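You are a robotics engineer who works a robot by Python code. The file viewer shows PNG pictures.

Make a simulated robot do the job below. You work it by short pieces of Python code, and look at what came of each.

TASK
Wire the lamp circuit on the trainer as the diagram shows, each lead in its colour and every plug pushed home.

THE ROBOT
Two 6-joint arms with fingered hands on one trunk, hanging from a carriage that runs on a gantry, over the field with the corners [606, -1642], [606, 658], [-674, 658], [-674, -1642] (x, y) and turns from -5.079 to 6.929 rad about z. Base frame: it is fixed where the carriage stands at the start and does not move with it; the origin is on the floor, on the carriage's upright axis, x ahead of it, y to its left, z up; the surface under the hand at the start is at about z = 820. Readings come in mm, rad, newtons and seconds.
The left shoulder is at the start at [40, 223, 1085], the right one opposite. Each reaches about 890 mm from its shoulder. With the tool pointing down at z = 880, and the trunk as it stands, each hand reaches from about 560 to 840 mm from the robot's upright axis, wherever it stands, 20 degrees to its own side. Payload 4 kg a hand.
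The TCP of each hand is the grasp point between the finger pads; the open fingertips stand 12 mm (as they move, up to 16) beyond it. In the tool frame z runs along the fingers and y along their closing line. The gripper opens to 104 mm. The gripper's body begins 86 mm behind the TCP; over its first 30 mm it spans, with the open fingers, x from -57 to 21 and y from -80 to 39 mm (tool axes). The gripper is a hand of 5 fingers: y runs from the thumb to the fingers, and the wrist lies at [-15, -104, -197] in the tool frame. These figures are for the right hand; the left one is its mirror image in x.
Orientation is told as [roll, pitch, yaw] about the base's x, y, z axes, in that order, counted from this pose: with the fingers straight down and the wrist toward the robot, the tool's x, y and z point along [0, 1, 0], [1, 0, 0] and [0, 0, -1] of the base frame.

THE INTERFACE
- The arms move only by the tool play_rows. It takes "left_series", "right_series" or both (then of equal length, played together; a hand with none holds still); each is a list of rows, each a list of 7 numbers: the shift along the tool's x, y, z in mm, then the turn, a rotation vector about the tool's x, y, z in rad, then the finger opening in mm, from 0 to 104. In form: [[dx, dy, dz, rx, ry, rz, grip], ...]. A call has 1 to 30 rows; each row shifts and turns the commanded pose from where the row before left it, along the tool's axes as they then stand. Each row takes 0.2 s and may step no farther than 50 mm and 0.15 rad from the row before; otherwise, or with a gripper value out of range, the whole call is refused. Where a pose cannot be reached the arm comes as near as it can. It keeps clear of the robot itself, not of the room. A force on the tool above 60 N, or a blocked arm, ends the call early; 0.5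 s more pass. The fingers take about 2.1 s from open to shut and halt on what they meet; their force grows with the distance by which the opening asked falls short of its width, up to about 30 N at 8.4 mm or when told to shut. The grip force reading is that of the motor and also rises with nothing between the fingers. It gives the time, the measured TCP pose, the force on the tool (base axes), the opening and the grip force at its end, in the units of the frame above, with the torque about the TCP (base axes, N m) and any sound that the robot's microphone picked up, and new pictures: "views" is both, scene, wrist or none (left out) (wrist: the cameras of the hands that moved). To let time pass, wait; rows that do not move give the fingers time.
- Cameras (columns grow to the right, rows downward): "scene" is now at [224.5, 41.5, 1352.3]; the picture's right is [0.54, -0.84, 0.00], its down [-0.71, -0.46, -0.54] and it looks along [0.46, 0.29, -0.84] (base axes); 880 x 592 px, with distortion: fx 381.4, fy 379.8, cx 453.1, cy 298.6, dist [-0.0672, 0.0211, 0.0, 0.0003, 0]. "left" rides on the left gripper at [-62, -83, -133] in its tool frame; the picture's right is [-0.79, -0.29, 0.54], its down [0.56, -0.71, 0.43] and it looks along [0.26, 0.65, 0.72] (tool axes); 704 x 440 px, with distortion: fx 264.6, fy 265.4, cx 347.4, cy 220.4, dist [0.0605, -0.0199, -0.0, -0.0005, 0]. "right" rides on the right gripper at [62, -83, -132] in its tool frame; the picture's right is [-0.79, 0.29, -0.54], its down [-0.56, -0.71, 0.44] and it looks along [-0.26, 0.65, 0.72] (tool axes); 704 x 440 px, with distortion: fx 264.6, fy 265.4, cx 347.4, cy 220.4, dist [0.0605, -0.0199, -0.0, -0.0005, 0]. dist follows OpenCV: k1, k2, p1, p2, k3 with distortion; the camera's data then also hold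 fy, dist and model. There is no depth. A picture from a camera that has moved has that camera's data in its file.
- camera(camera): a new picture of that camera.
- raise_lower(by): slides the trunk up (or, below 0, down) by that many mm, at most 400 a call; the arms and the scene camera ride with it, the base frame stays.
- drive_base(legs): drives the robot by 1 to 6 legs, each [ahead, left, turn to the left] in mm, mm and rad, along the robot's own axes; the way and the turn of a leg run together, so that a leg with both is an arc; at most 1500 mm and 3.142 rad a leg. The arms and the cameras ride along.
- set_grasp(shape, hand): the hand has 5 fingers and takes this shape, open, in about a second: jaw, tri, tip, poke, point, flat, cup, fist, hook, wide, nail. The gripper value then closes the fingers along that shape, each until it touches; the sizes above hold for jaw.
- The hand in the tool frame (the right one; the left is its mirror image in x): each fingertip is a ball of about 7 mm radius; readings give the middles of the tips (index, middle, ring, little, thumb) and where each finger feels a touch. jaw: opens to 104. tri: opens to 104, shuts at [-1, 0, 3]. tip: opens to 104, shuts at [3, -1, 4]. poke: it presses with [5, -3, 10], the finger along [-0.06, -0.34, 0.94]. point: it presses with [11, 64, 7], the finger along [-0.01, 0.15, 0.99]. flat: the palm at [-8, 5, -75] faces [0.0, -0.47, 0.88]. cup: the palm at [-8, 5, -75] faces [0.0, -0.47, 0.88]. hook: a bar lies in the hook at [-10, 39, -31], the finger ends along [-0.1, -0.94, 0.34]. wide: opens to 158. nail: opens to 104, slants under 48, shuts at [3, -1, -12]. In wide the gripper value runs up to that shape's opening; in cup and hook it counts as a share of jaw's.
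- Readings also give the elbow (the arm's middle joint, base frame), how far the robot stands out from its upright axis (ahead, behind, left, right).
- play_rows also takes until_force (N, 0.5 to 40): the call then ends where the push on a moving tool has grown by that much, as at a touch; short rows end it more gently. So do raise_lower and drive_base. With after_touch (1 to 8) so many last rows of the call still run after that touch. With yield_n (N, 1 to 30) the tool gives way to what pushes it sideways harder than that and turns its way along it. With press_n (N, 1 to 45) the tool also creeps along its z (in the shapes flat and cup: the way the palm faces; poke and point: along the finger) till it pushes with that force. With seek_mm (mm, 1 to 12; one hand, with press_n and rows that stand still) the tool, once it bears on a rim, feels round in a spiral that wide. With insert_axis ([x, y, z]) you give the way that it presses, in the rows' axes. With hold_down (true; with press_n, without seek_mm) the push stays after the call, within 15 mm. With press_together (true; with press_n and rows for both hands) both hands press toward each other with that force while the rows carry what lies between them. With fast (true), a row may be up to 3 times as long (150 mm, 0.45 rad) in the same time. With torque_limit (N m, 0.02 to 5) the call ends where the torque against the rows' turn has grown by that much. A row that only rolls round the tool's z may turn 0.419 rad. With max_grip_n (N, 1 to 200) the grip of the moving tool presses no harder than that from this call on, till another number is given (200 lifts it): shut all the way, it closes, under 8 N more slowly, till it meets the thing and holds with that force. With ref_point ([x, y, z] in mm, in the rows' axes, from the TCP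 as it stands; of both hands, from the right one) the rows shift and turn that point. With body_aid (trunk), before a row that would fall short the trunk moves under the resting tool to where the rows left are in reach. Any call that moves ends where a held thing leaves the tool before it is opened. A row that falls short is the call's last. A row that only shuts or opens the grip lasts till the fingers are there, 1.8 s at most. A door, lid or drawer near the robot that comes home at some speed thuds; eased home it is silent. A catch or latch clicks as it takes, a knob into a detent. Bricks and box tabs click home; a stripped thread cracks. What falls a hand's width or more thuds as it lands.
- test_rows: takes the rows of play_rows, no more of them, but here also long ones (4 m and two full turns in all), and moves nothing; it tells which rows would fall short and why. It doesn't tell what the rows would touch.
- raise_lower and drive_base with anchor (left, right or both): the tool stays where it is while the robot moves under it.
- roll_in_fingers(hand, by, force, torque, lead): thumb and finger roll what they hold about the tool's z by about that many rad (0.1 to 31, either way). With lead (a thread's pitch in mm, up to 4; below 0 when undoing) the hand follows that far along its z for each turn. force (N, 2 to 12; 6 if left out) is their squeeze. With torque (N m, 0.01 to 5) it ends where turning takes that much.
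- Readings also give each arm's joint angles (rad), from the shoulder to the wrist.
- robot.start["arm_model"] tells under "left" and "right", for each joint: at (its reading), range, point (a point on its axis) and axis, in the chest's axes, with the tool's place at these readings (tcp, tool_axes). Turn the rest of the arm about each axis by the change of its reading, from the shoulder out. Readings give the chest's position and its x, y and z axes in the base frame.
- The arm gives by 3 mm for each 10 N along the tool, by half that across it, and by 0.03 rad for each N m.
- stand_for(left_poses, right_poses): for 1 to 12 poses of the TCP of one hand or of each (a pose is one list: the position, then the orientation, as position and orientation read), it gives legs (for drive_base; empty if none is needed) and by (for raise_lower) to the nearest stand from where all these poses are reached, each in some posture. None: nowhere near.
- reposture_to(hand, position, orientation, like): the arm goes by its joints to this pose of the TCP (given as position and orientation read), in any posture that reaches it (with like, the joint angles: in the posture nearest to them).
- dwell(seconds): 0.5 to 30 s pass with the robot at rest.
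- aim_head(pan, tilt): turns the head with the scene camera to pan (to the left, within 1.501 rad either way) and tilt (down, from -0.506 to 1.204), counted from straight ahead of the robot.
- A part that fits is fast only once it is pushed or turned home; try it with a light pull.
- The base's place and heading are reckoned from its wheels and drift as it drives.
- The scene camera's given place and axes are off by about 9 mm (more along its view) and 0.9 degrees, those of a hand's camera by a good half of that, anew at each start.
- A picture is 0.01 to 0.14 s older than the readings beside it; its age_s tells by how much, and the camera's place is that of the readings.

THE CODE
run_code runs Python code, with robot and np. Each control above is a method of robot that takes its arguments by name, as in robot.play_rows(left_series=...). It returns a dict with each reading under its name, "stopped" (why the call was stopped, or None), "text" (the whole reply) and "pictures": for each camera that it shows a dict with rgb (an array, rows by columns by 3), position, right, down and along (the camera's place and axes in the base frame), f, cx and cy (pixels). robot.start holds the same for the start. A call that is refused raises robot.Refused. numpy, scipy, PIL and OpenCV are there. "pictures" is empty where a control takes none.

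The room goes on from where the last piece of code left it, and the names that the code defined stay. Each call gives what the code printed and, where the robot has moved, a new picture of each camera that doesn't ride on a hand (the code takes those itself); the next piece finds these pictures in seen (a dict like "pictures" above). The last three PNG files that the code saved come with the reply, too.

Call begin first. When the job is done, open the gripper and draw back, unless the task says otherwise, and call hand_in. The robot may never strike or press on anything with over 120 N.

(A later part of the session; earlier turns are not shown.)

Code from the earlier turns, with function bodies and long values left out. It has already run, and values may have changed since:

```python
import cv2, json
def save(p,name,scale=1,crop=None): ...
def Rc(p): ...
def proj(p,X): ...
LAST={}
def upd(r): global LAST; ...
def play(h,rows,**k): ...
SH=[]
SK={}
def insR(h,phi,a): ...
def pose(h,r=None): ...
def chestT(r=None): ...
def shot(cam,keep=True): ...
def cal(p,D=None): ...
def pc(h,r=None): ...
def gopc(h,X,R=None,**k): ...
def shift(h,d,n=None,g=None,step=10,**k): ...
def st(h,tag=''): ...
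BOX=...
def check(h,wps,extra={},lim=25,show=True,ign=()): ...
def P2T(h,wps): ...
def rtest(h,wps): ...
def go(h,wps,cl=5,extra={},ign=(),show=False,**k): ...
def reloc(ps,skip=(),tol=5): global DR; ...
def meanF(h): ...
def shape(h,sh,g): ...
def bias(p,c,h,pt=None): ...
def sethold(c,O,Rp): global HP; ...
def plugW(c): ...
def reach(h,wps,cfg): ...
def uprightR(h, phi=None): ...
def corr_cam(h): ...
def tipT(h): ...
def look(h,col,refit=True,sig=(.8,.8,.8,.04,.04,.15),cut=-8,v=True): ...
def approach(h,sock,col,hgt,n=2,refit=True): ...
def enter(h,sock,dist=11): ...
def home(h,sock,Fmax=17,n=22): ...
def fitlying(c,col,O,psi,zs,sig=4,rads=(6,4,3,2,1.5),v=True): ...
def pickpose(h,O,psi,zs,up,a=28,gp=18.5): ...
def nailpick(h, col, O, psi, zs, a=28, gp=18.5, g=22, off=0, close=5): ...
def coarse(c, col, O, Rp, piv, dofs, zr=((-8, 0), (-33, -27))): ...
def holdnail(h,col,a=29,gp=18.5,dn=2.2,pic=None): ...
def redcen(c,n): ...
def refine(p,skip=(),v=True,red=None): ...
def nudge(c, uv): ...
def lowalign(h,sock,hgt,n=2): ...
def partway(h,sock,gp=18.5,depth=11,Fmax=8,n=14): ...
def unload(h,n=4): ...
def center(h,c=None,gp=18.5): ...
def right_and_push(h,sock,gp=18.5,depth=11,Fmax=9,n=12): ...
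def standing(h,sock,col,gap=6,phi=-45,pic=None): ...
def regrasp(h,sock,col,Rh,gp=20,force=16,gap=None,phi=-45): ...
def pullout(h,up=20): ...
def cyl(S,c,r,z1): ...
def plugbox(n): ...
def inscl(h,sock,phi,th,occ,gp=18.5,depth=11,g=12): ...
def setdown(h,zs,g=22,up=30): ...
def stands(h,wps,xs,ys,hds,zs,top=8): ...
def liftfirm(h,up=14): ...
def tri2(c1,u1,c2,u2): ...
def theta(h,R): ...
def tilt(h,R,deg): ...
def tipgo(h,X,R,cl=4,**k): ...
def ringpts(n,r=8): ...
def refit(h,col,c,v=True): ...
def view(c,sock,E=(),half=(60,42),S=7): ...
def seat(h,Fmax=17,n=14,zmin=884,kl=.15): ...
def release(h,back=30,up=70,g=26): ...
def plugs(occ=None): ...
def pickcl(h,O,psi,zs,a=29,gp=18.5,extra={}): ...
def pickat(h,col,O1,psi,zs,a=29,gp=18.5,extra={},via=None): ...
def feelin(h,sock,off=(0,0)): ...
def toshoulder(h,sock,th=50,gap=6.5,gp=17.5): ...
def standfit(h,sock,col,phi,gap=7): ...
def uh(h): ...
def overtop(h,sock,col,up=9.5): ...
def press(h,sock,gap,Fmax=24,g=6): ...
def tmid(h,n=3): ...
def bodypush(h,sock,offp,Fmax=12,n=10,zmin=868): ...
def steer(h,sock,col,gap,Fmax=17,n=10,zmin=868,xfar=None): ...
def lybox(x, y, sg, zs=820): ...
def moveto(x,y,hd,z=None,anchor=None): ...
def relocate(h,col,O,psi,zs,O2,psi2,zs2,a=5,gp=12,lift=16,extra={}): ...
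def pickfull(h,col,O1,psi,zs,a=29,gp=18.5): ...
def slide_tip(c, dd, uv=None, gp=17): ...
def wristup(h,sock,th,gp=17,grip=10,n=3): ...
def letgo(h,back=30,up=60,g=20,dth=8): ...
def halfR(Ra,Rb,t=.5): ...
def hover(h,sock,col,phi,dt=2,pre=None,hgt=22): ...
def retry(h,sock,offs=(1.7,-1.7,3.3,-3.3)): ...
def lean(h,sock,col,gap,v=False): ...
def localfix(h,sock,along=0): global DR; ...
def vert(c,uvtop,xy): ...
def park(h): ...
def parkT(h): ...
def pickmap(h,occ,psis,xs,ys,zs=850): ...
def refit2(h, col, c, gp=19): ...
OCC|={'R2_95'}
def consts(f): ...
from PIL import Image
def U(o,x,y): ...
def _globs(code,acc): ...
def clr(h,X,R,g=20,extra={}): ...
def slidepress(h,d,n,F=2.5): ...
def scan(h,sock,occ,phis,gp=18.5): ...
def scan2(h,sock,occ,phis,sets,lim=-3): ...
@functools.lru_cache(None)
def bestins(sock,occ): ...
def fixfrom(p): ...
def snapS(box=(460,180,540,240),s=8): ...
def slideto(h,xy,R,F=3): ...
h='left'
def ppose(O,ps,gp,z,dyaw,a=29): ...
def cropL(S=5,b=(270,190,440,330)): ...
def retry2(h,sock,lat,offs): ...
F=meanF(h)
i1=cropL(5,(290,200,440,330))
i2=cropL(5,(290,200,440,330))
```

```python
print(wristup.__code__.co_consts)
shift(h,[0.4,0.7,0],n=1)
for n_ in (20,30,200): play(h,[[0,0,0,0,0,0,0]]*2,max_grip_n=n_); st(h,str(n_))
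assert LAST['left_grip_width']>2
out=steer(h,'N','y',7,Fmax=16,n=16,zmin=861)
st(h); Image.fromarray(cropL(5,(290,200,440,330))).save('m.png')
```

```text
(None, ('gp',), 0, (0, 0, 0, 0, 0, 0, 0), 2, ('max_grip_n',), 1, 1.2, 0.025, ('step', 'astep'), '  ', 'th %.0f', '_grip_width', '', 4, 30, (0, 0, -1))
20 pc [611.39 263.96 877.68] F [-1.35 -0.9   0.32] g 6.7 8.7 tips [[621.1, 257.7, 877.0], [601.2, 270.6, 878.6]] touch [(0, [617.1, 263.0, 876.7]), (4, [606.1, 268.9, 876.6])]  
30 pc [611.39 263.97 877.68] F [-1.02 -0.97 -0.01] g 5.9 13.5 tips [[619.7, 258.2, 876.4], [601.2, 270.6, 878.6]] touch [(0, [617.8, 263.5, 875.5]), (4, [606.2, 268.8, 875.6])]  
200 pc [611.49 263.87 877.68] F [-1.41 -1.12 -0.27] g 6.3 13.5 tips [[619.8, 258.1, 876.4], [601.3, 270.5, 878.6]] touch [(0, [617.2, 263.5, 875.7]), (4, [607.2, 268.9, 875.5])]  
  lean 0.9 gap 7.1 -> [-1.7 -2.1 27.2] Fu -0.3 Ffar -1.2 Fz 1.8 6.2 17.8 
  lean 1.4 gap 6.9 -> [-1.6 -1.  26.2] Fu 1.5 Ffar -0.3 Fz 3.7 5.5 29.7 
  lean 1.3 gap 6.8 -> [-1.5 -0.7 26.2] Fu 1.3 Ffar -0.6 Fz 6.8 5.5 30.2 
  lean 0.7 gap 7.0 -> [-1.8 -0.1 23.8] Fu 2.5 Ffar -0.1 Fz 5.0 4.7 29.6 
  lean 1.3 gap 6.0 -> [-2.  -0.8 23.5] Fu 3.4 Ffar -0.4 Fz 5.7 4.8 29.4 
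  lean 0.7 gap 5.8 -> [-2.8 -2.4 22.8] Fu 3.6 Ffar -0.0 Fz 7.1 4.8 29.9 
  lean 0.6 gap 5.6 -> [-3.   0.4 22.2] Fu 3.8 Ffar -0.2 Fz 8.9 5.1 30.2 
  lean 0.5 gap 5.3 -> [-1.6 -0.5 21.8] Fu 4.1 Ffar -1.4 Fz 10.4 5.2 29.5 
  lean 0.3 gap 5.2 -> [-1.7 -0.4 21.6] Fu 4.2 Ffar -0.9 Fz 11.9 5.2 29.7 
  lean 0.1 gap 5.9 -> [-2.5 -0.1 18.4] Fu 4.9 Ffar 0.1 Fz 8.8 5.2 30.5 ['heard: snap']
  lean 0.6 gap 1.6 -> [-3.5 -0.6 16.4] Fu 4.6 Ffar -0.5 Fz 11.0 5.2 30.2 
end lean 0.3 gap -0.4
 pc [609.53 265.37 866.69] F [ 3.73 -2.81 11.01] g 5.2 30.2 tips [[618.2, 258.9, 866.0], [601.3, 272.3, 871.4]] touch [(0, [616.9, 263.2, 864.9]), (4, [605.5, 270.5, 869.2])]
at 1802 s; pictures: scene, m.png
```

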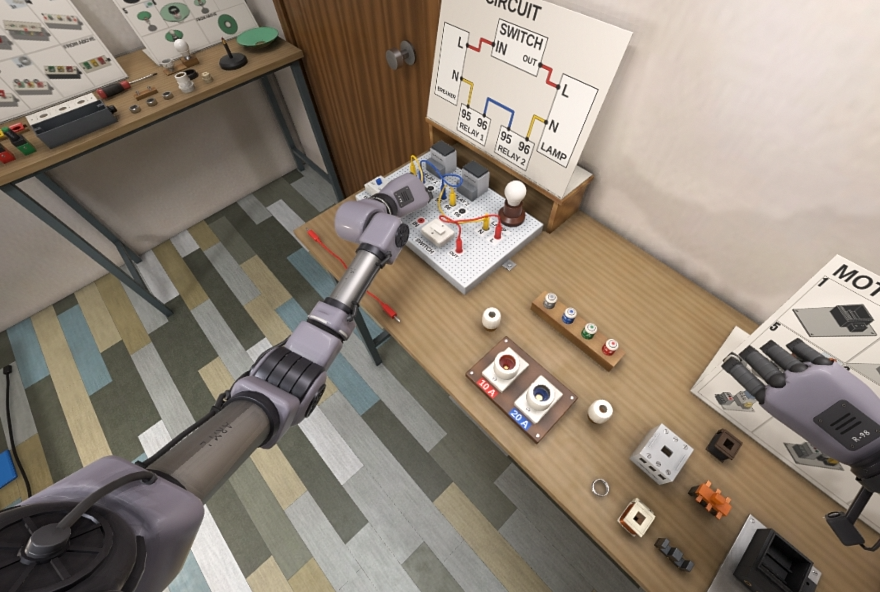

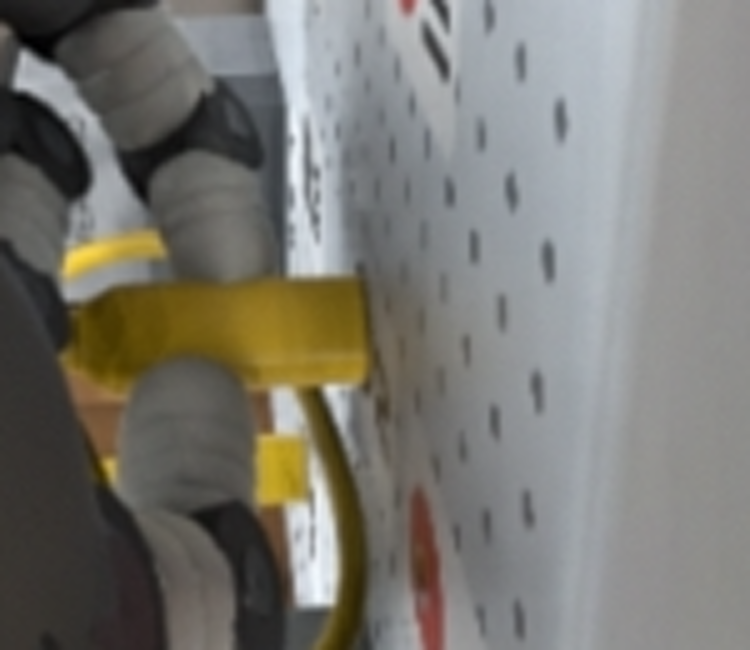

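```python
Ra=pose(h)[1]; u_=uh(h); far=-np.cross(u_,[0,0,1]); print(far); ok=True
for b,up,dt in ((0,0,0),(0,5,8),(15,10,8),(32,14,8),(32,60,8)):
    d_=clr(h,pc(h)-far*b+[0,0,up],tilt(h,Ra,dt)); print(b,up,d_)
    if min([v for k,v in d_.items() if k!='board']+[99])<4: ok=False
if ok:
    letgo(h,back=32,up=80,g=20,dth=8)
    OCC.add('N')
    upd(robot.dwell(seconds=.5))
    c=shot(h); cs=shot('scene'); save(c,'r.png',scale=1.8); save(cs,'s.png',scale=5,crop=(340,130,530,280))
```

```text
[ 0.51  0.86 -0.  ]
0 0 {'board': 6, 'brk': 13, 'bluearch': 17, 'pR2_95': 21}
0 5 {'board': 13, 'brk': 13, 'bluearch': 16, 'pR2_95': 20}
15 10 {'board': 18, 'bluearch': 24}
32 14 {'board': 22}
32 60 {}
open pc [609.58 263.05 867.64] F [0.06 0.5  0.43] g 20.8 0.0 tips [[625.3, 253.6, 868.3], [594.6, 271.6, 866.3]] touch None  
1 pc [605.48 259.77 866.29] F [-0.39  0.03 -0.22] g 20.8 0.1 tips [[621.2, 250.2, 866.9], [590.5, 268.4, 865.0]] touch None  
away [] pc [594.34 237.75 963.65] F [-0.2  0.3 -0.7] g 20.8 0.0 tips [[610.1, 228.3, 964.3], [579.3, 246.2, 962.4]] touch None
at 1816 s; pictures: scene, r.png, s.png
```

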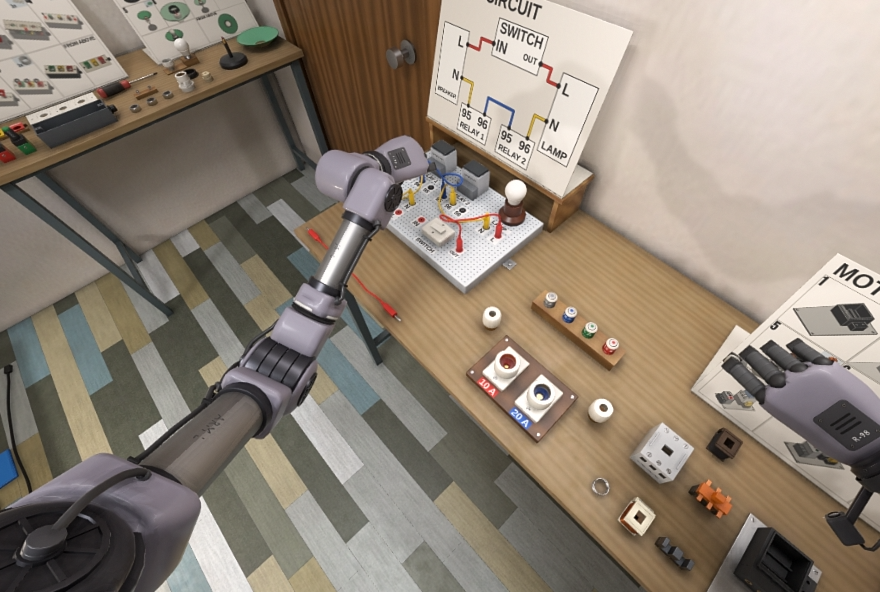

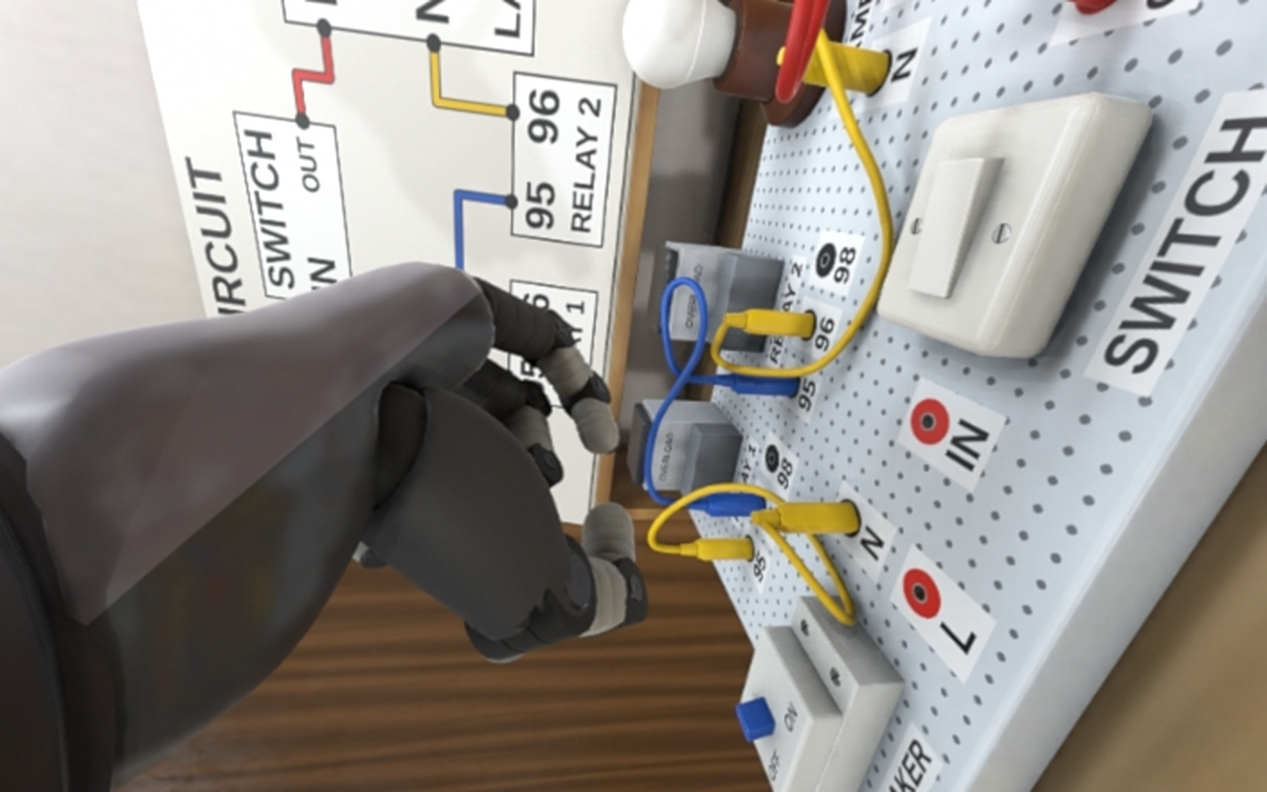

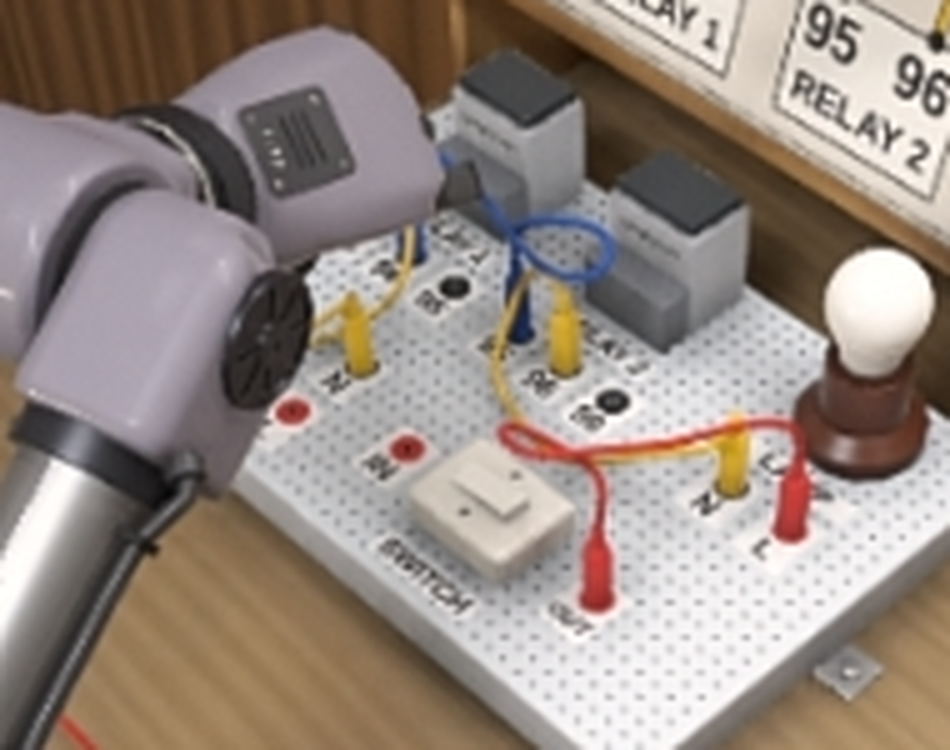

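```python
BOX['yloop']=(600,700,262,345,850,905)
OR_=np.array([397,69,826.])
Wp=[pickpose(h,OR_,270,820,up,29,19) for up in (0,60)]
Wh=[(np.array(X,float),insR(h,-25,37)) for X in ([430,150,1110],[440,0,1050],[490,100,960])]
Wi=[(np.r_[SK['L'][:2],z],insR(h,-52,th)) for th,z in ((30,930),(38,866))]
W2=[pickpose(h,np.array([455,70,826.]),250,820,up,29,19) for up in (0,60)]
Wn=[(np.r_[SK['IN'][:2],z],insR(h,-45,th)) for th,z in ((30,900),(50,875))]
W=Wp+Wh+Wi+W2+Wn
print(reach(h,W,(18,-379,12,1215)))
stands(h,W,np.arange(-260,60,40),np.arange(-620,-200,50),[-20,-10,0,10,20],[1160,1215,1270],top=8)
for ps in (230,240,250,260,270):
    print(ps,[ (x,{k:v for k,v in pickcl(h,np.array([x,70,826.]),ps,820,29,19).items() if k!='table' and v<15}) for x in (430,445,460,475)])
```

```text
(array([0.62, 0.51, 0.18, 0.03, 0.45, 1.08, 1.02, 0.56, 0.49, 0.86, 0.86]), array([0.37, 0.27, 0.16, 0.32, 0.44, 0.25, 0.26, 0.41, 0.41, 0.29, 0.38]))
(np.int64(-220), np.int64(-270), -10, 1160) m [0.79 0.71 0.48 0.37 0.68 1.02 0.8  0.66 0.56 0.92 0.73] sv [0.39 0.32 0.37 0.48 0.46 0.24 0.2  0.32 0.34 0.25 0.25] q5 [ 0.9  1.  -0.1 -0.6 -0.3  0.9  1.   1.   1.1  0.4  0.6] q6 [-1.1 -1.2 -1.5 -1.4 -1.1 -0.6 -0.6 -1.3 -1.4 -0.5 -0.7]
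(np.int64(-100), np.int64(-370), 0, 1215) m [0.81 0.69 0.38 0.36 0.69 1.04 0.75 0.67 0.59 0.96 0.89] sv [0.35 0.27 0.17 0.41 0.45 0.21 0.17 0.32 0.34 0.22 0.27] q5 [ 1.1  1.2  0.2 -0.4 -0.2  1.3  1.4  1.2  1.2  0.8  0.8] q6 [-1.  -0.9 -1.3 -1.4 -1.  -0.6 -0.7 -1.3 -1.4 -0.5 -0.8]
(np.int64(-260), np.int64(-220), -20, 1215) m [0.85 0.74 0.56 0.53 0.81 1.   0.74 0.86 0.78 0.84 0.64] sv [0.34 0.27 0.28 0.48 0.44 0.17 0.14 0.28 0.31 0.16 0.19] q5 [ 0.9  0.9 -0.1 -0.6 -0.4  0.9  1.1  1.1  1.2  0.2  0.6] q6 [-0.9 -0.9 -1.4 -1.3 -1.  -0.4 -0.4 -1.1 -1.2 -0.3 -0.6]
(np.int64(-260), np.int64(-220), -20, 1160) m [0.74 0.65 0.45 0.53 0.84 1.1  0.92 0.78 0.7  1.   0.82] sv [0.28 0.14 0.29 0.49 0.47 0.21 0.2  0.31 0.31 0.24 0.27] q5 [ 0.9  1.  -0.  -0.6 -0.4  0.8  0.9  1.2  1.2  0.2  0.6] q6 [-0.9 -0.8 -1.6 -1.4 -1.2 -0.5 -0.5 -1.2 -1.3 -0.4 -0.7]
(np.int64(-100), np.int64(-370), 0, 1160) m [0.7  0.62 0.38 0.34 0.62 1.15 0.95 0.59 0.51 1.   1.  ] sv [0.28 0.17 0.18 0.39 0.45 0.24 0.23 0.34 0.34 0.28 0.33] q5 [ 1.2  1.3  0.3 -0.4 -0.1  1.2  1.2  1.2  1.3  0.7  0.8] q6 [-0.9 -0.9 -1.4 -1.5 -1.2 -0.7 -0.7 -1.4 -1.5 -0.6 -0.9]
(np.int64(-180), np.int64(-270), -10, 1215) m [0.75 0.63 0.43 0.34 0.69 1.16 0.96 0.77 0.69 0.93 0.94] sv [0.38 0.3  0.28 0.45 0.44 0.2  0.2  0.35 0.36 0.22 0.3 ] q5 [ 0.9  1.  -0.  -0.6 -0.4  0.9  1.1  1.1  1.1  0.3  0.6] q6 [-0.9 -1.  -1.5 -1.3 -1.  -0.5 -0.5 -1.2 -1.3 -0.4 -0.7]
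(np.int64(-180), np.int64(-270), -10, 1160) m [0.64 0.55 0.4  0.33 0.71 1.21 1.1  0.7  0.61 0.98 1.  ] sv [0.3  0.18 0.27 0.46 0.47 0.25 0.24 0.36 0.35 0.29 0.35] q5 [ 1.   1.1  0.  -0.6 -0.3  0.8  1.   1.1  1.2  0.3  0.6] q6 [-1.  -0.9 -1.6 -1.5 -1.2 -0.6 -0.6 -1.3 -1.4 -0.5 -0.8]
(np.int64(-180), np.int64(-270), -10, 1270) m [0.88 0.74 0.46 0.34 0.67 1.03 0.71 0.85 0.77 0.89 0.75] sv [0.36 0.38 0.31 0.44 0.39 0.16 0.13 0.3  0.35 0.15 0.22] q5 [ 0.9  0.9 -0.1 -0.6 -0.5  1.1  1.3  1.1  1.1  0.4  0.7] q6 [-0.9 -0.9 -1.3 -1.2 -0.9 -0.4 -0.5 -1.2 -1.2 -0.2 -0.6]
230 [(430, {}), (445, {'board': 11}), (460, {'board': -1}), (475, {'board': -11, 'sw': 11, 'arch': 13})]
240 [(430, {}), (445, {}), (460, {'board': 6}), (475, {'board': -9})]
250 [(430, {}), (445, {}), (460, {'board': 8}), (475, {'board': -7})]
260 [(430, {}), (445, {}), (460, {'board': 11}), (475, {'board': -4})]
270 [(430, {}), (445, {}), (460, {}), (475, {'board': 1})]
at 1816 s; pictures: none, as the robot has not moved
```

```python
p=shot('scene'); save(p,'s.png',scale=2)
st('left'); st('right')
```

```text
 pc [594.24 237.85 963.55] F [ 0.17 -0.44 -0.39] g 20.8 0.1 tips [[610.0, 228.4, 964.2], [579.2, 246.3, 962.3]] touch None  
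 pc [ 601.09 -414.37 1053.99] F [ 0.15  0.04 -0.03] g 13.0 0.1 tips [[593.9, -403.5, 1057.4], [607.9, -425.3, 1051.1]] touch None
at 1816 s; pictures: s.png
```

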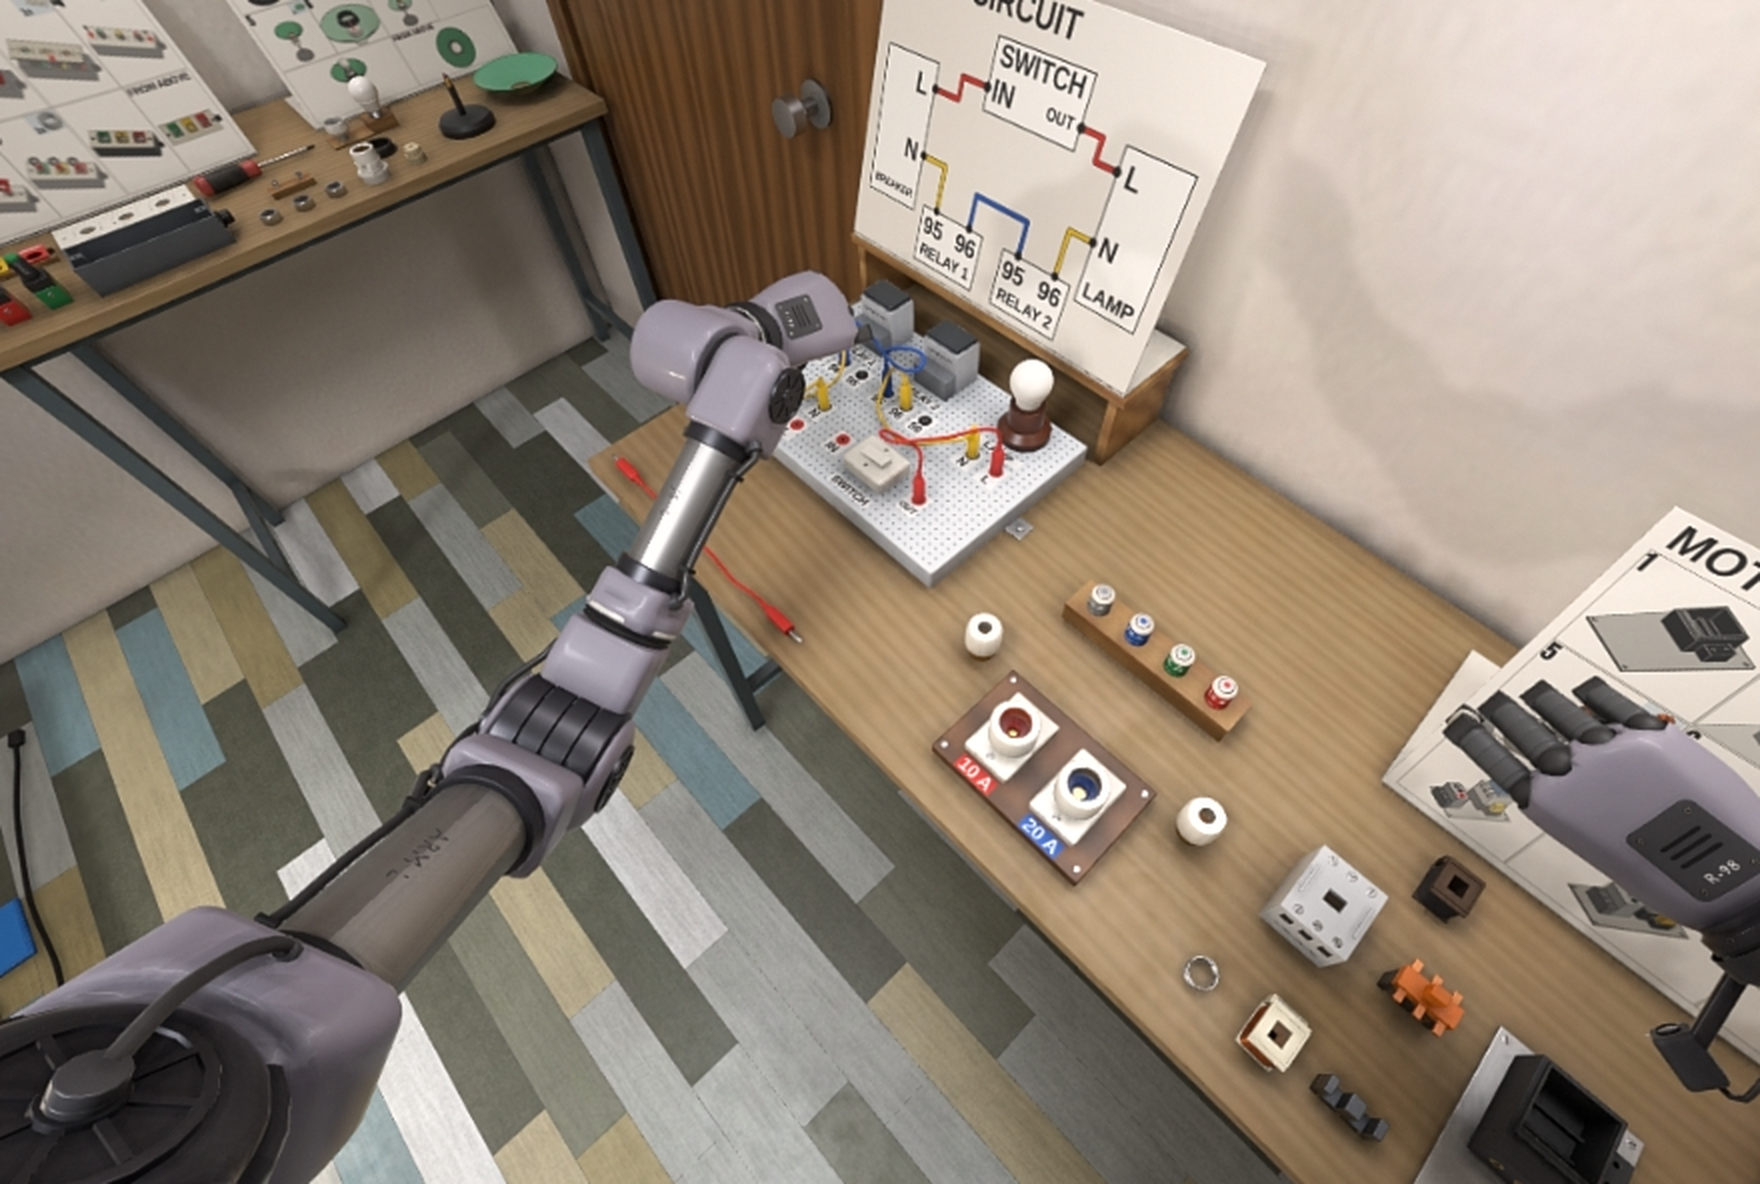

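```python
h='left'
p,R=pose(h)
go(h,P2T(h,[(pc(h)+[-10,-15,110],R)]),cl=5,extra=plugs(),step=15,show=True)
moveto(-220,-270,-10,1160)
st(h); print(np.array(LAST['left_joint angles']).round(2))
w=P2T(h,[((610,270,1020),insR(h,10,68))])
print(check(h,w,plugs())); print(rtest(h,w))
```

```text
ok  m0.80 e0.000 sv0.46 [ 0.7  0.5  1.6  0.4 -1.2 -0.8] {}
drive ok margin 9.00 {}
base [-222.16 -272.06 1215.7 ] -10.2 None
[-222.26 -271.36 1160.4 ]
 pc [ 529.16   69.02 1016.64] F [ 0.02 -0.15 -0.04] g 20.8 0.2 tips [[540.2, 54.3, 1017.2], [518.4, 82.5, 1015.4]] touch None  
[ 0.71  0.45  0.    1.61  0.37 -1.21 -0.81]
BAD m0.02 e0.310 sv0.03 [ 1.5  0.4  0.1 -0.4 -0.8  0.1] {}
(np.False_, np.float64(67.04454811779593))
(False, 'left hand would fall short: row 4 (row 4: joint 3 at its end (1 is at the shoulder); short by 38.0 mm and 0.192 rad; no clear posture reaches the last pose from here; with body_aid the robot looks for a place from which the rows are in reach)')
at 1822 s; pictures: scene
```

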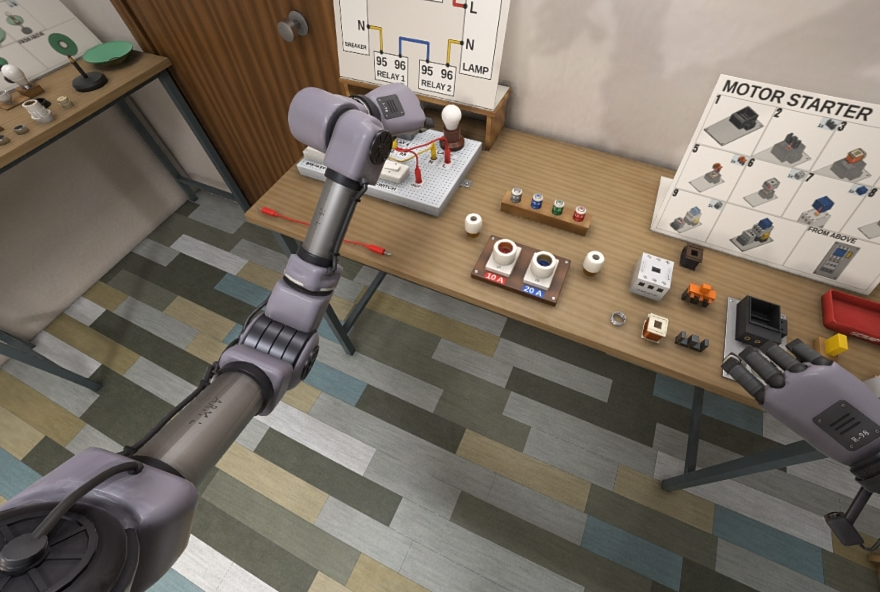

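```python
C=chestT(); cfg=(C[0][0],C[0][1],-10.2,C[0][2])
for X,ph,a in [((560,220,980),-30,45),((560,220,980),-10,55),((570,230,970),-20,55),((560,230,960),-40,50),((560,200,980),0,60)]:
    w=P2T(h,[(X,insR(h,ph,a))]); print(X,ph,a,check(h,w,plugs()))
seq=[pickpose(h,np.array([397,69.]),270,820,0,29,20),((450,40,1120),insR(h,-60,37)),((470,130,950),insR(h,-60,37)),(SK['L']+[0,0,60],insR(h,-52,29)),(SK['L']+[0,0,20],insR(h,-52,40)),(SK['IN']+[0,0,60],insR(h,-45,29)),(SK['IN']+[0,0,24],insR(h,-45,48))]
print(reach(h,seq,cfg))
```

```text
ok  m0.83 e0.000 sv0.46 [ 0.8  0.5  1.2  0.1 -1.  -0.6] {}
(560, 220, 980) -30 45 (np.True_, np.float64(44.93997438260137))
ok  m0.81 e0.000 sv0.37 [ 1.   0.4  0.9 -0.2 -1.1 -0.2] {}
(560, 220, 980) -10 55 (np.True_, np.float64(46.21123604704096))
ok  m0.82 e0.000 sv0.36 [ 1.   0.5  0.9  0.  -1.  -0.5] {}
(570, 230, 970) -20 55 (np.True_, np.float64(41.670138472779726))
ok  m0.83 e0.000 sv0.39 [ 0.8  0.6  1.1  0.5 -1.  -0.8] {}
(560, 230, 960) -40 50 (np.True_, np.float64(33.8675899360907))
ok  m0.79 e0.000 sv0.33 [ 1.   0.4  0.8 -0.3 -1.1 -0. ] {}
(560, 200, 980) 0 60 (np.True_, np.float64(43.31536205949328))
Traceback (most recent call last):
  File "code319", line 4, in <module>
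    seq=[pickpose(h,np.array([397,69.]),270,820,0,29,20),((450,40,1120),insR(h,-60,37)),((470,130,950),insR(h,-60,37)),(SK['L']+[0,0,60],insR(h,-52,29)),(SK['L']+[0,0,20],insR(h,-52,40)),(SK['IN']+[0,0,60],insR(h,-45,29)),(SK['IN']+[0,0,24],insR(h,-45,48))]
         ~~~~~~~~^^^^^^^^^^^^^^^^^^^^^^^^^^^^^^^^^^^^^^^
  File "code74", line 13, in pickpose
    return np.r_[(O-dirv(psi)*gp)[:2],zs+7+up],graspR(h,psi,a)
                  ~^~~~~~~~~~~~~
ValueError: operands could not be broadcast together with shapes (2,) (3,)
at 1822 s; pictures: none, as the robot has not moved
```

```python
seq=[pickpose(h,np.array([397,69.,826]),270,820,0,29,20),((450,40,1120),insR(h,-60,37)),((470,130,950),insR(h,-60,37)),(SK['L']+[0,0,60],insR(h,-52,29)),(SK['L']+[0,0,20],insR(h,-52,40)),(SK['IN']+[0,0,60],insR(h,-45,29)),(SK['IN']+[0,0,24],insR(h,-45,48))]
print(reach(h,seq,cfg))
go(h,P2T(h,[((570,230,975),insR(h,-15,58))]),cl=5,extra=plugs(),step=15)
upd(robot.dwell(seconds=.5))
a=shot(h); s_=shot('scene')
c=cal(a); im=np.asarray(a['rgb']).copy(); im=cv2.resize(im,None,fx=2.5,fy=2.5,interpolation=cv2.INTER_CUBIC)
for n in SK:
    uv=proj(c,SK[n])[0]*2.5+.75
    cv2.circle(im,(int(uv[0]),int(uv[1])),3,(0,255,0),-1)
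save(im,'a.png')
```

```text
(array([0.81, 0.5 , 0.72, 0.98, 0.76, 0.93, 0.74]), array([0.38, 0.33, 0.37, 0.21, 0.2 , 0.25, 0.25]))
at 1825 s; pictures: scene, a.png
```

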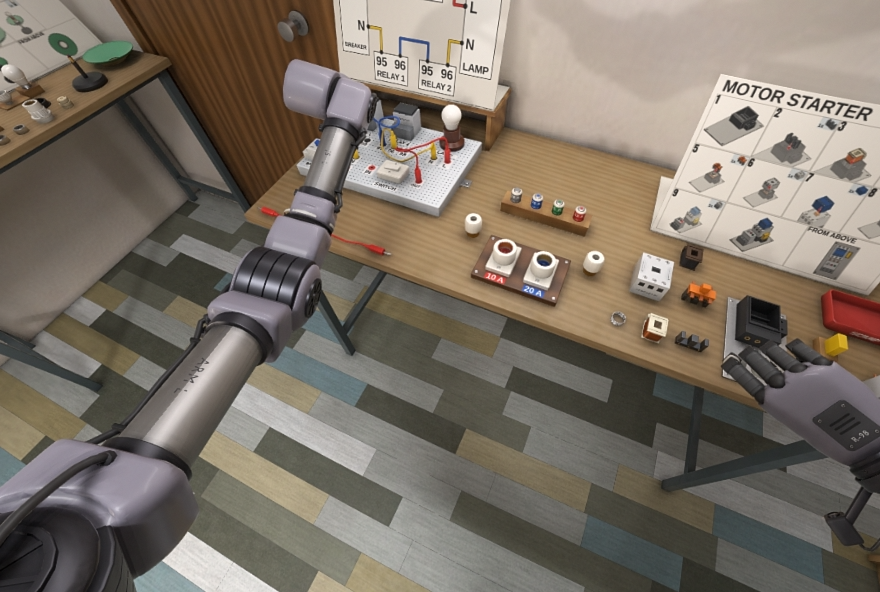

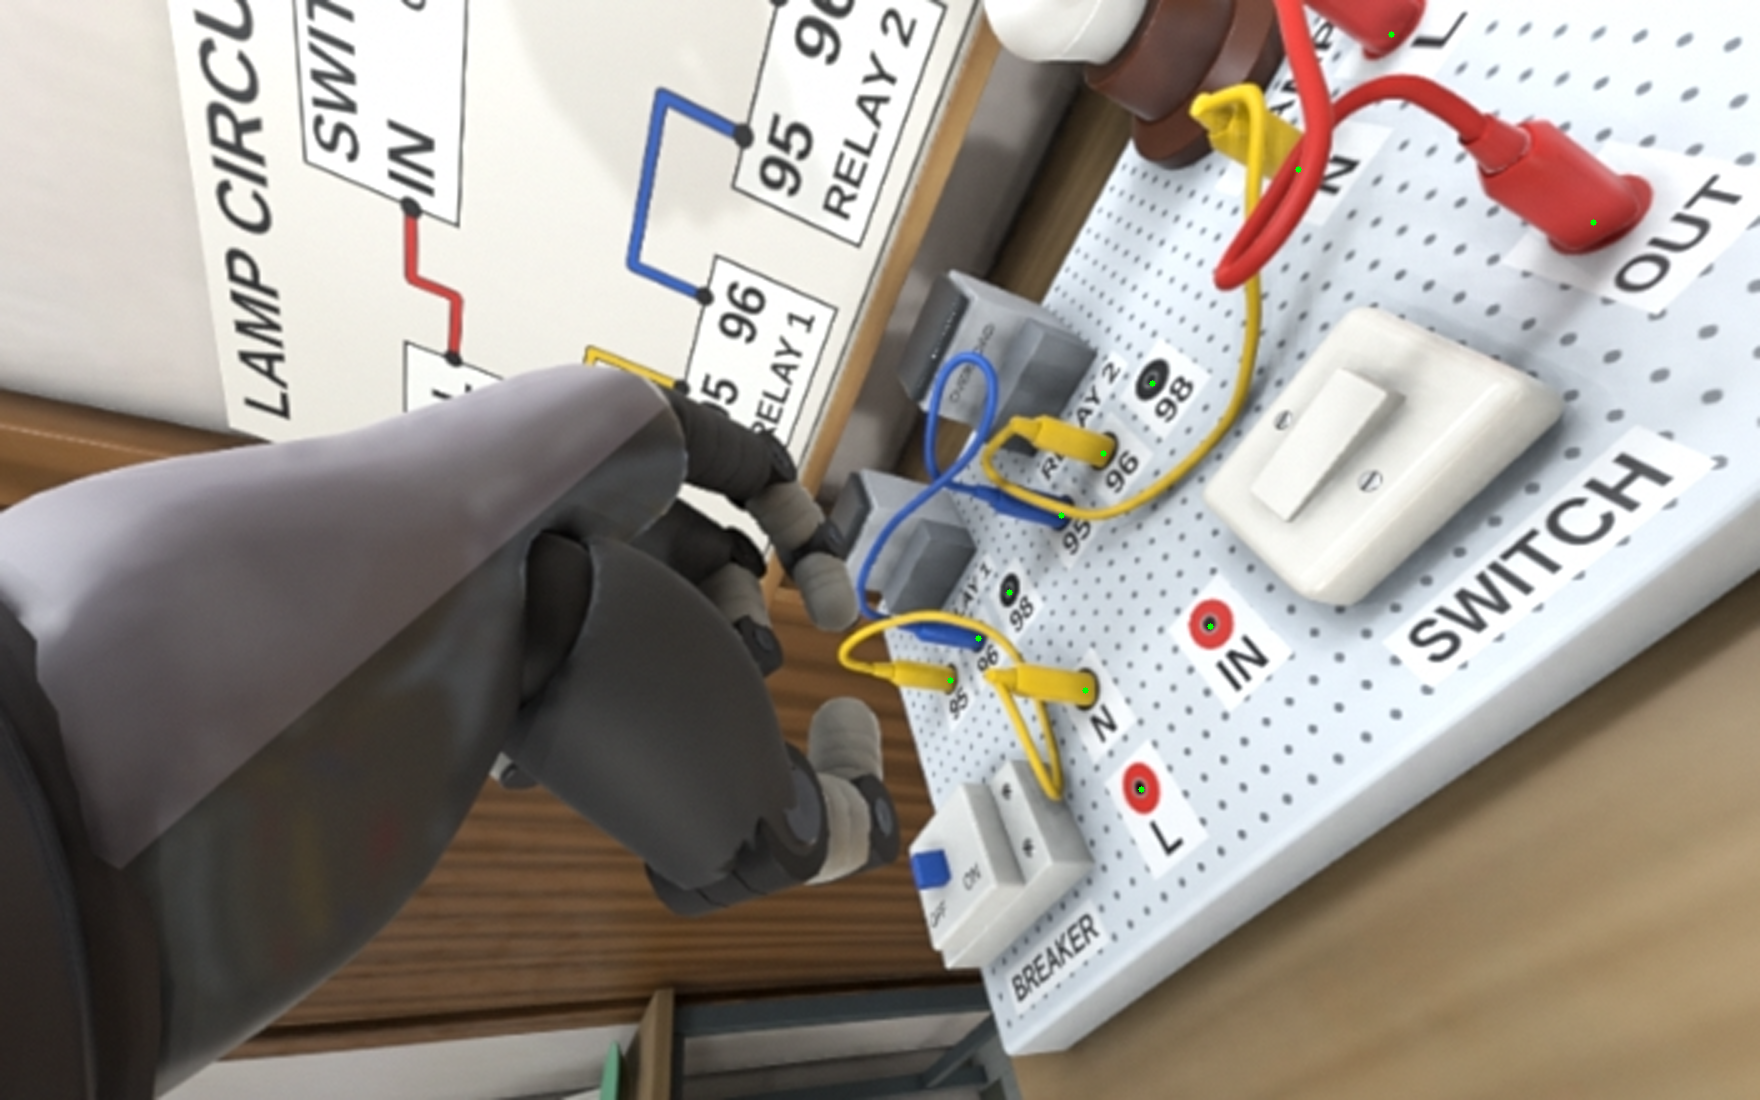

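```python
reloc([s_,a],OCC,tol=6)
print(pickcl(h,[397,69,826],270,820,29,20))
X,R=pickpose(h,np.array([397,69,826.]),270,820,0,29,20)
Rn=pose(h)[1]
go(h,P2T(h,[((480,160,980),halfR(Rn,R)),(X+[0,0,90],R)]),cl=5,extra=plugs(),step=20,show=True)
O1,psi,im=pickat(h,'r',[397,69,826],270,820,a=29,gp=20)
save(np.hstack([im,cv2.resize(np.asarray(SH[-1]['rgb']),(1008,630))]),'a.png')
```

```text
drift [-1.57  0.69] 0.08 [2, 4] res 0.65 0.29
{'table': 0}
ok  m0.49 e0.000 sv0.37 [ 0.8  0.6  1.4  0.5 -1.5  0.1] {}
ok  m0.49 e0.000 sv0.29 [ 0.2  1.   1.8  1.  -1.2  0.8] {}
lying plug face [395.07  69.42 826.  ] psi -91.2 56
at 1831 s; pictures: scene, a.png
```

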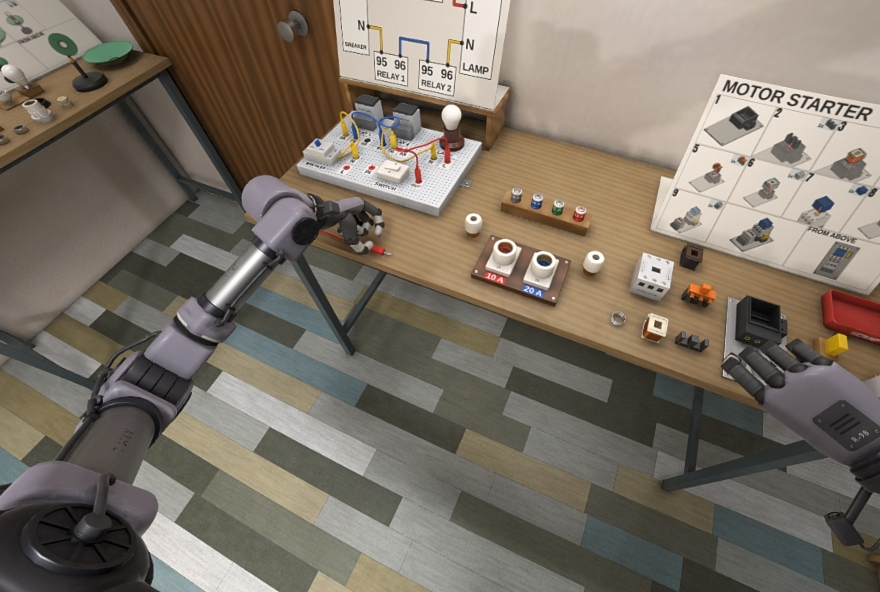

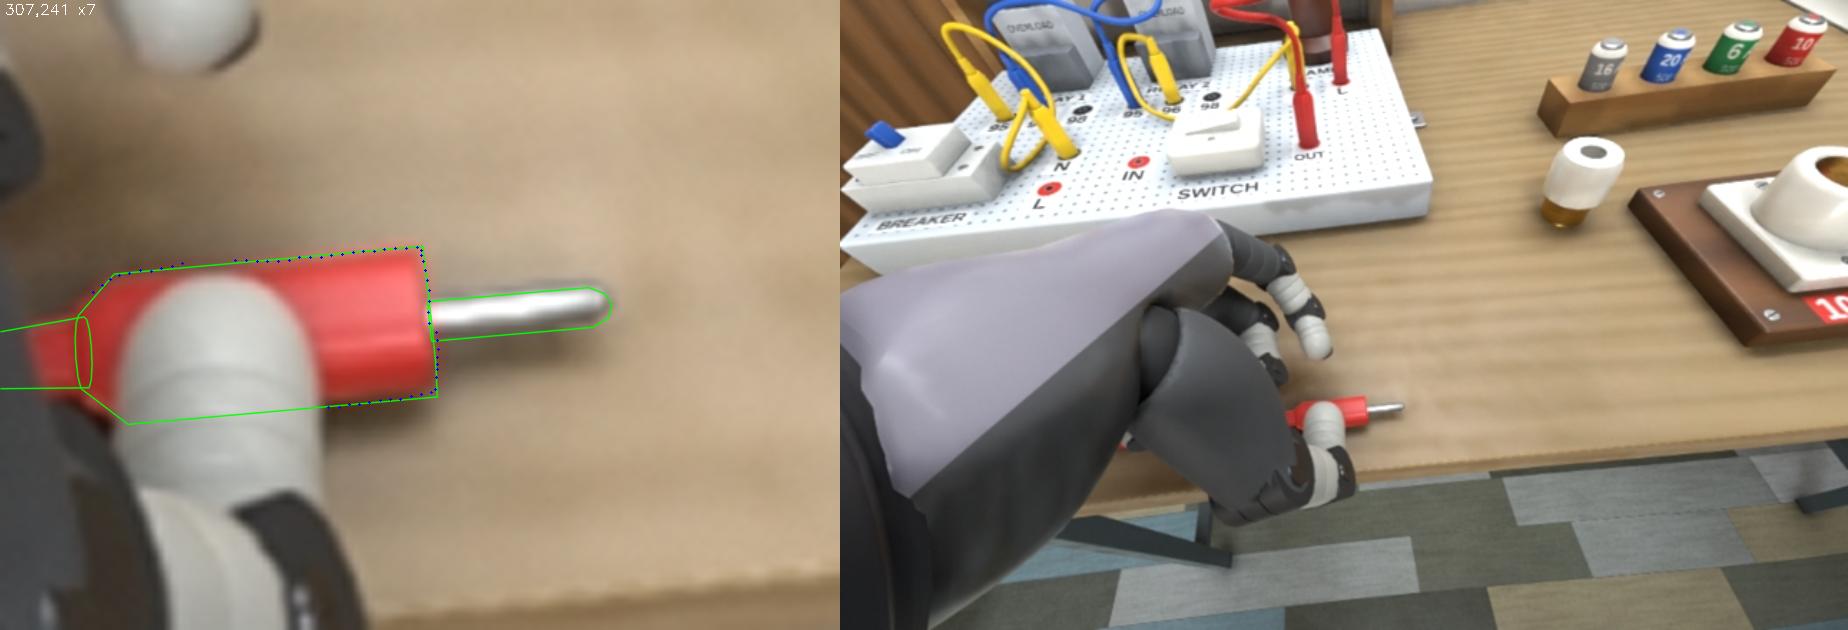

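```python
pickfull(h,'r',O1,psi,820,a=29,gp=20)
HP0=HP
```

```text
lying plug face [395.03  69.44 826.  ] psi -91.1 56
down pc [395.52  90.08 828.96] F [-0.2 -0.2  2.7] g 22.5 0.0 tips [[413.7, 90.4, 828.6], [376.8, 90.7, 828.6]] touch [(4, [383.2, 91.5, 820.5])] stopped in row 8 (left hand): the force on the tool changed by as much as was asked; the commanded pose now lies on the row's line, as far along as the tool got 
closed pc [395.62  89.78 828.66] F [-0.47 -0.4   2.88] g 8.1 4.6 tips [[404.9, 88.3, 829.1], [382.4, 91.8, 829.5]] touch [(0, [400.1, 89.0, 827.7]), (4, [388.6, 90.4, 825.9])]  
lifted pc [395.92  90.28 841.46] F [ 0.2  0.5 -0.1] g 6.6 2.6 tips [[405.2, 88.8, 841.9], [382.7, 90.8, 840.9]] touch [(0, [400.1, 89.7, 840.9]), (4, [387.7, 90.9, 842.1])]  
firm pc [396.02  90.18 841.26] F [ 0.13 -0.19  0.41] g 5.6 13.1 tips [[404.6, 88.3, 842.2], [383.5, 92.1, 840.2]] touch [(0, [401.0, 88.7, 839.6]), (4, [389.1, 89.7, 838.5])]  
fit d [ 0.11  0.02 -0.3 ] [-0.06 -0.93 15.21] sd [0.13 0.15 0.11] [0.66 0.34 1.37] n [93] med 0.1
[391.86  71.29 839.03] [-0.18 -0.98 -0.  ] gp 19.3
at 1842 s; pictures: scene, a.png
```

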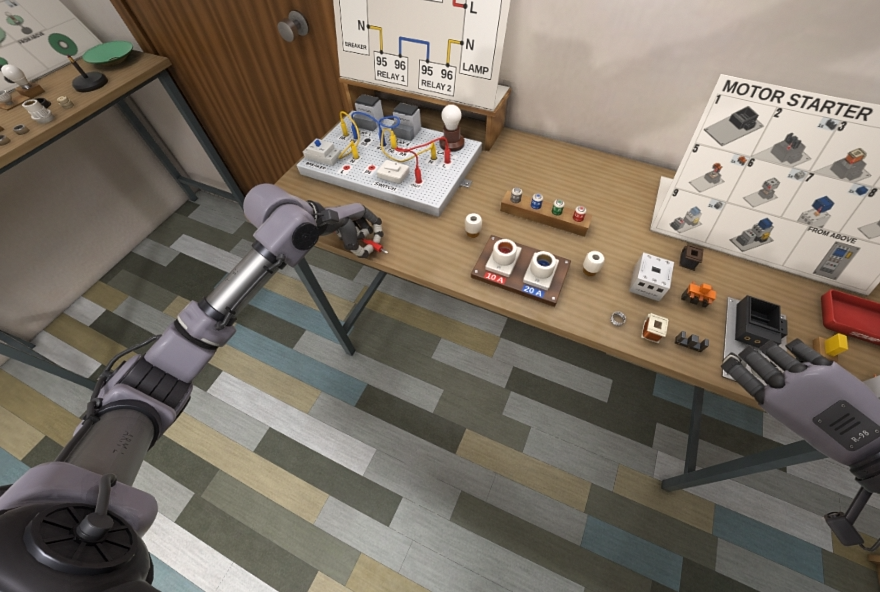

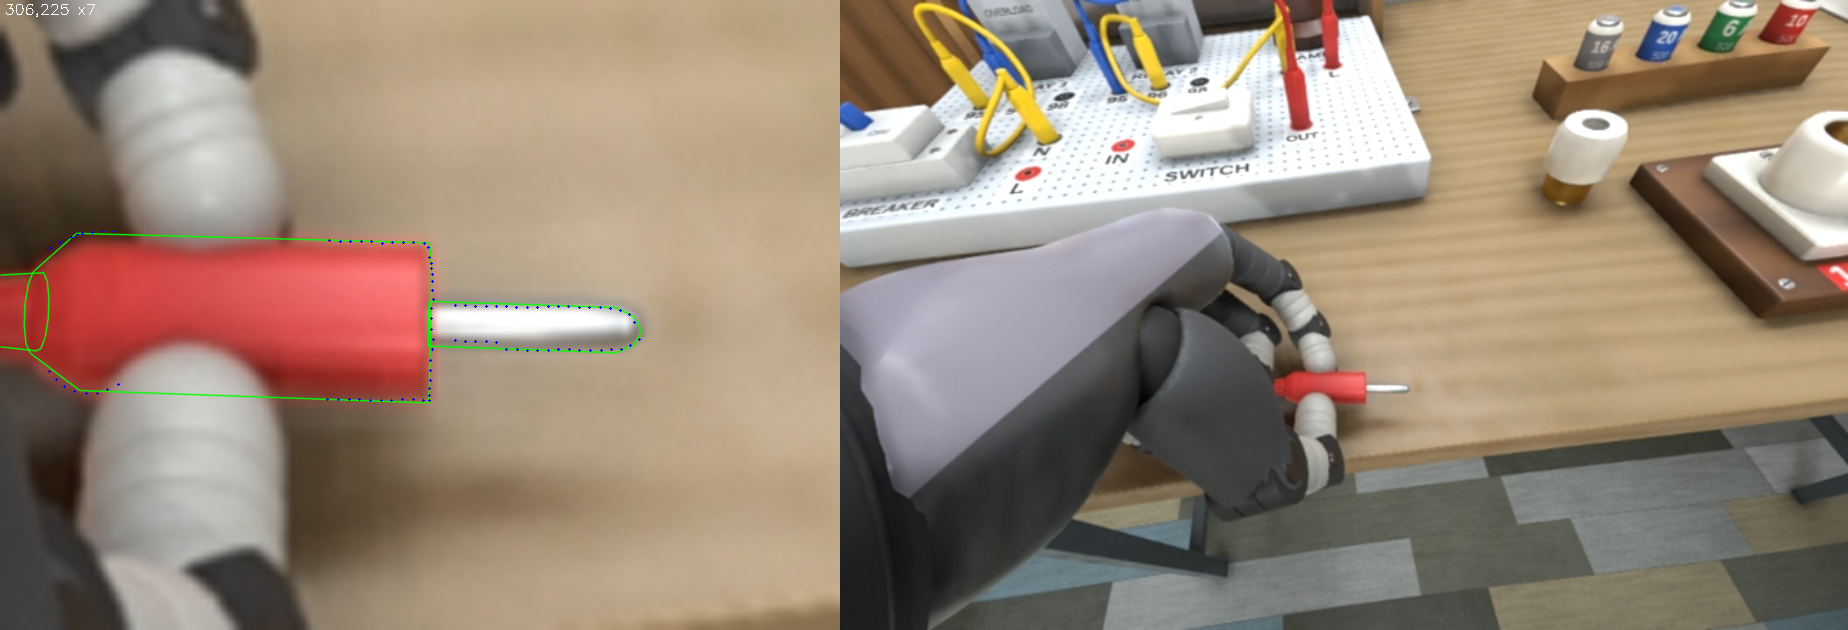

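```python
Ru=tilt(h,uprightR(h,-70),8); Rn=pose(h)[1]
print(theta(h,Ru))
wp=[((410,105,900),Rn),((425,120,990),halfR(Rn,Ru,.4)),((425,110,1060),halfR(Rn,Ru,.8)),((410,80,1120),Ru)]
go(h,P2T(h,wp),cl=5,extra=plugs(),step=8,astep=.05,show=True)
upd(robot.dwell(seconds=2)); st(h)
a=shot(h); s_=shot('scene')
save(np.hstack([cv2.resize(np.asarray(s_['rgb'])[0:330,200:520],None,fx=2.667,fy=2.667,interpolation=cv2.INTER_CUBIC)[:880],cv2.resize(np.asarray(a['rgb']),None,fx=2,fy=2)[:,300:]]),'a.png')
```

```text
36.1086663338421
ok  m0.79 e0.000 sv0.32 [ 0.3  0.9  1.7  1.  -1.2  0.7] {}
ok  m0.66 e0.000 sv0.24 [ 0.3  1.   1.8  1.  -1.1  0.2] {}
ok  m0.53 e0.000 sv0.10 [ 0.1  1.3  2.   1.  -0.7 -0.1] {}
BAD m0.40 e0.309 sv0.03 [ 0.1  1.5  2.1  1.  -0.5 -0.3] {}
ok  m0.79 e0.000 sv0.32 [ 0.3  0.9  1.7  1.  -1.2  0.7] {}
ok  m0.66 e0.000 sv0.24 [ 0.3  1.   1.8  1.  -1.1  0.2] {}
ok  m0.53 e0.000 sv0.10 [ 0.1  1.3  2.   1.  -0.7 -0.1] {}
BAD m0.40 e0.309 sv0.03 [ 0.1  1.5  2.1  1.  -0.5 -0.3] {}
Traceback (most recent call last):
  File "code323", line 4, in <module>
    go(h,P2T(h,wp),cl=5,extra=plugs(),step=8,astep=.05,show=True)
    ~~^^^^^^^^^^^^^^^^^^^^^^^^^^^^^^^^^^^^^^^^^^^^^^^^^^^^^^^^^^^
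  File "code45", line 13, in go
    check(h,wps,extra,ign=ign);raise RuntimeError('path not ok')
                               ^^^^^^^^^^^^^^^^^^^^^^^^^^^^^^^^^
RuntimeError: path not ok
at 1842 s; pictures: none, as the robot has not moved
```

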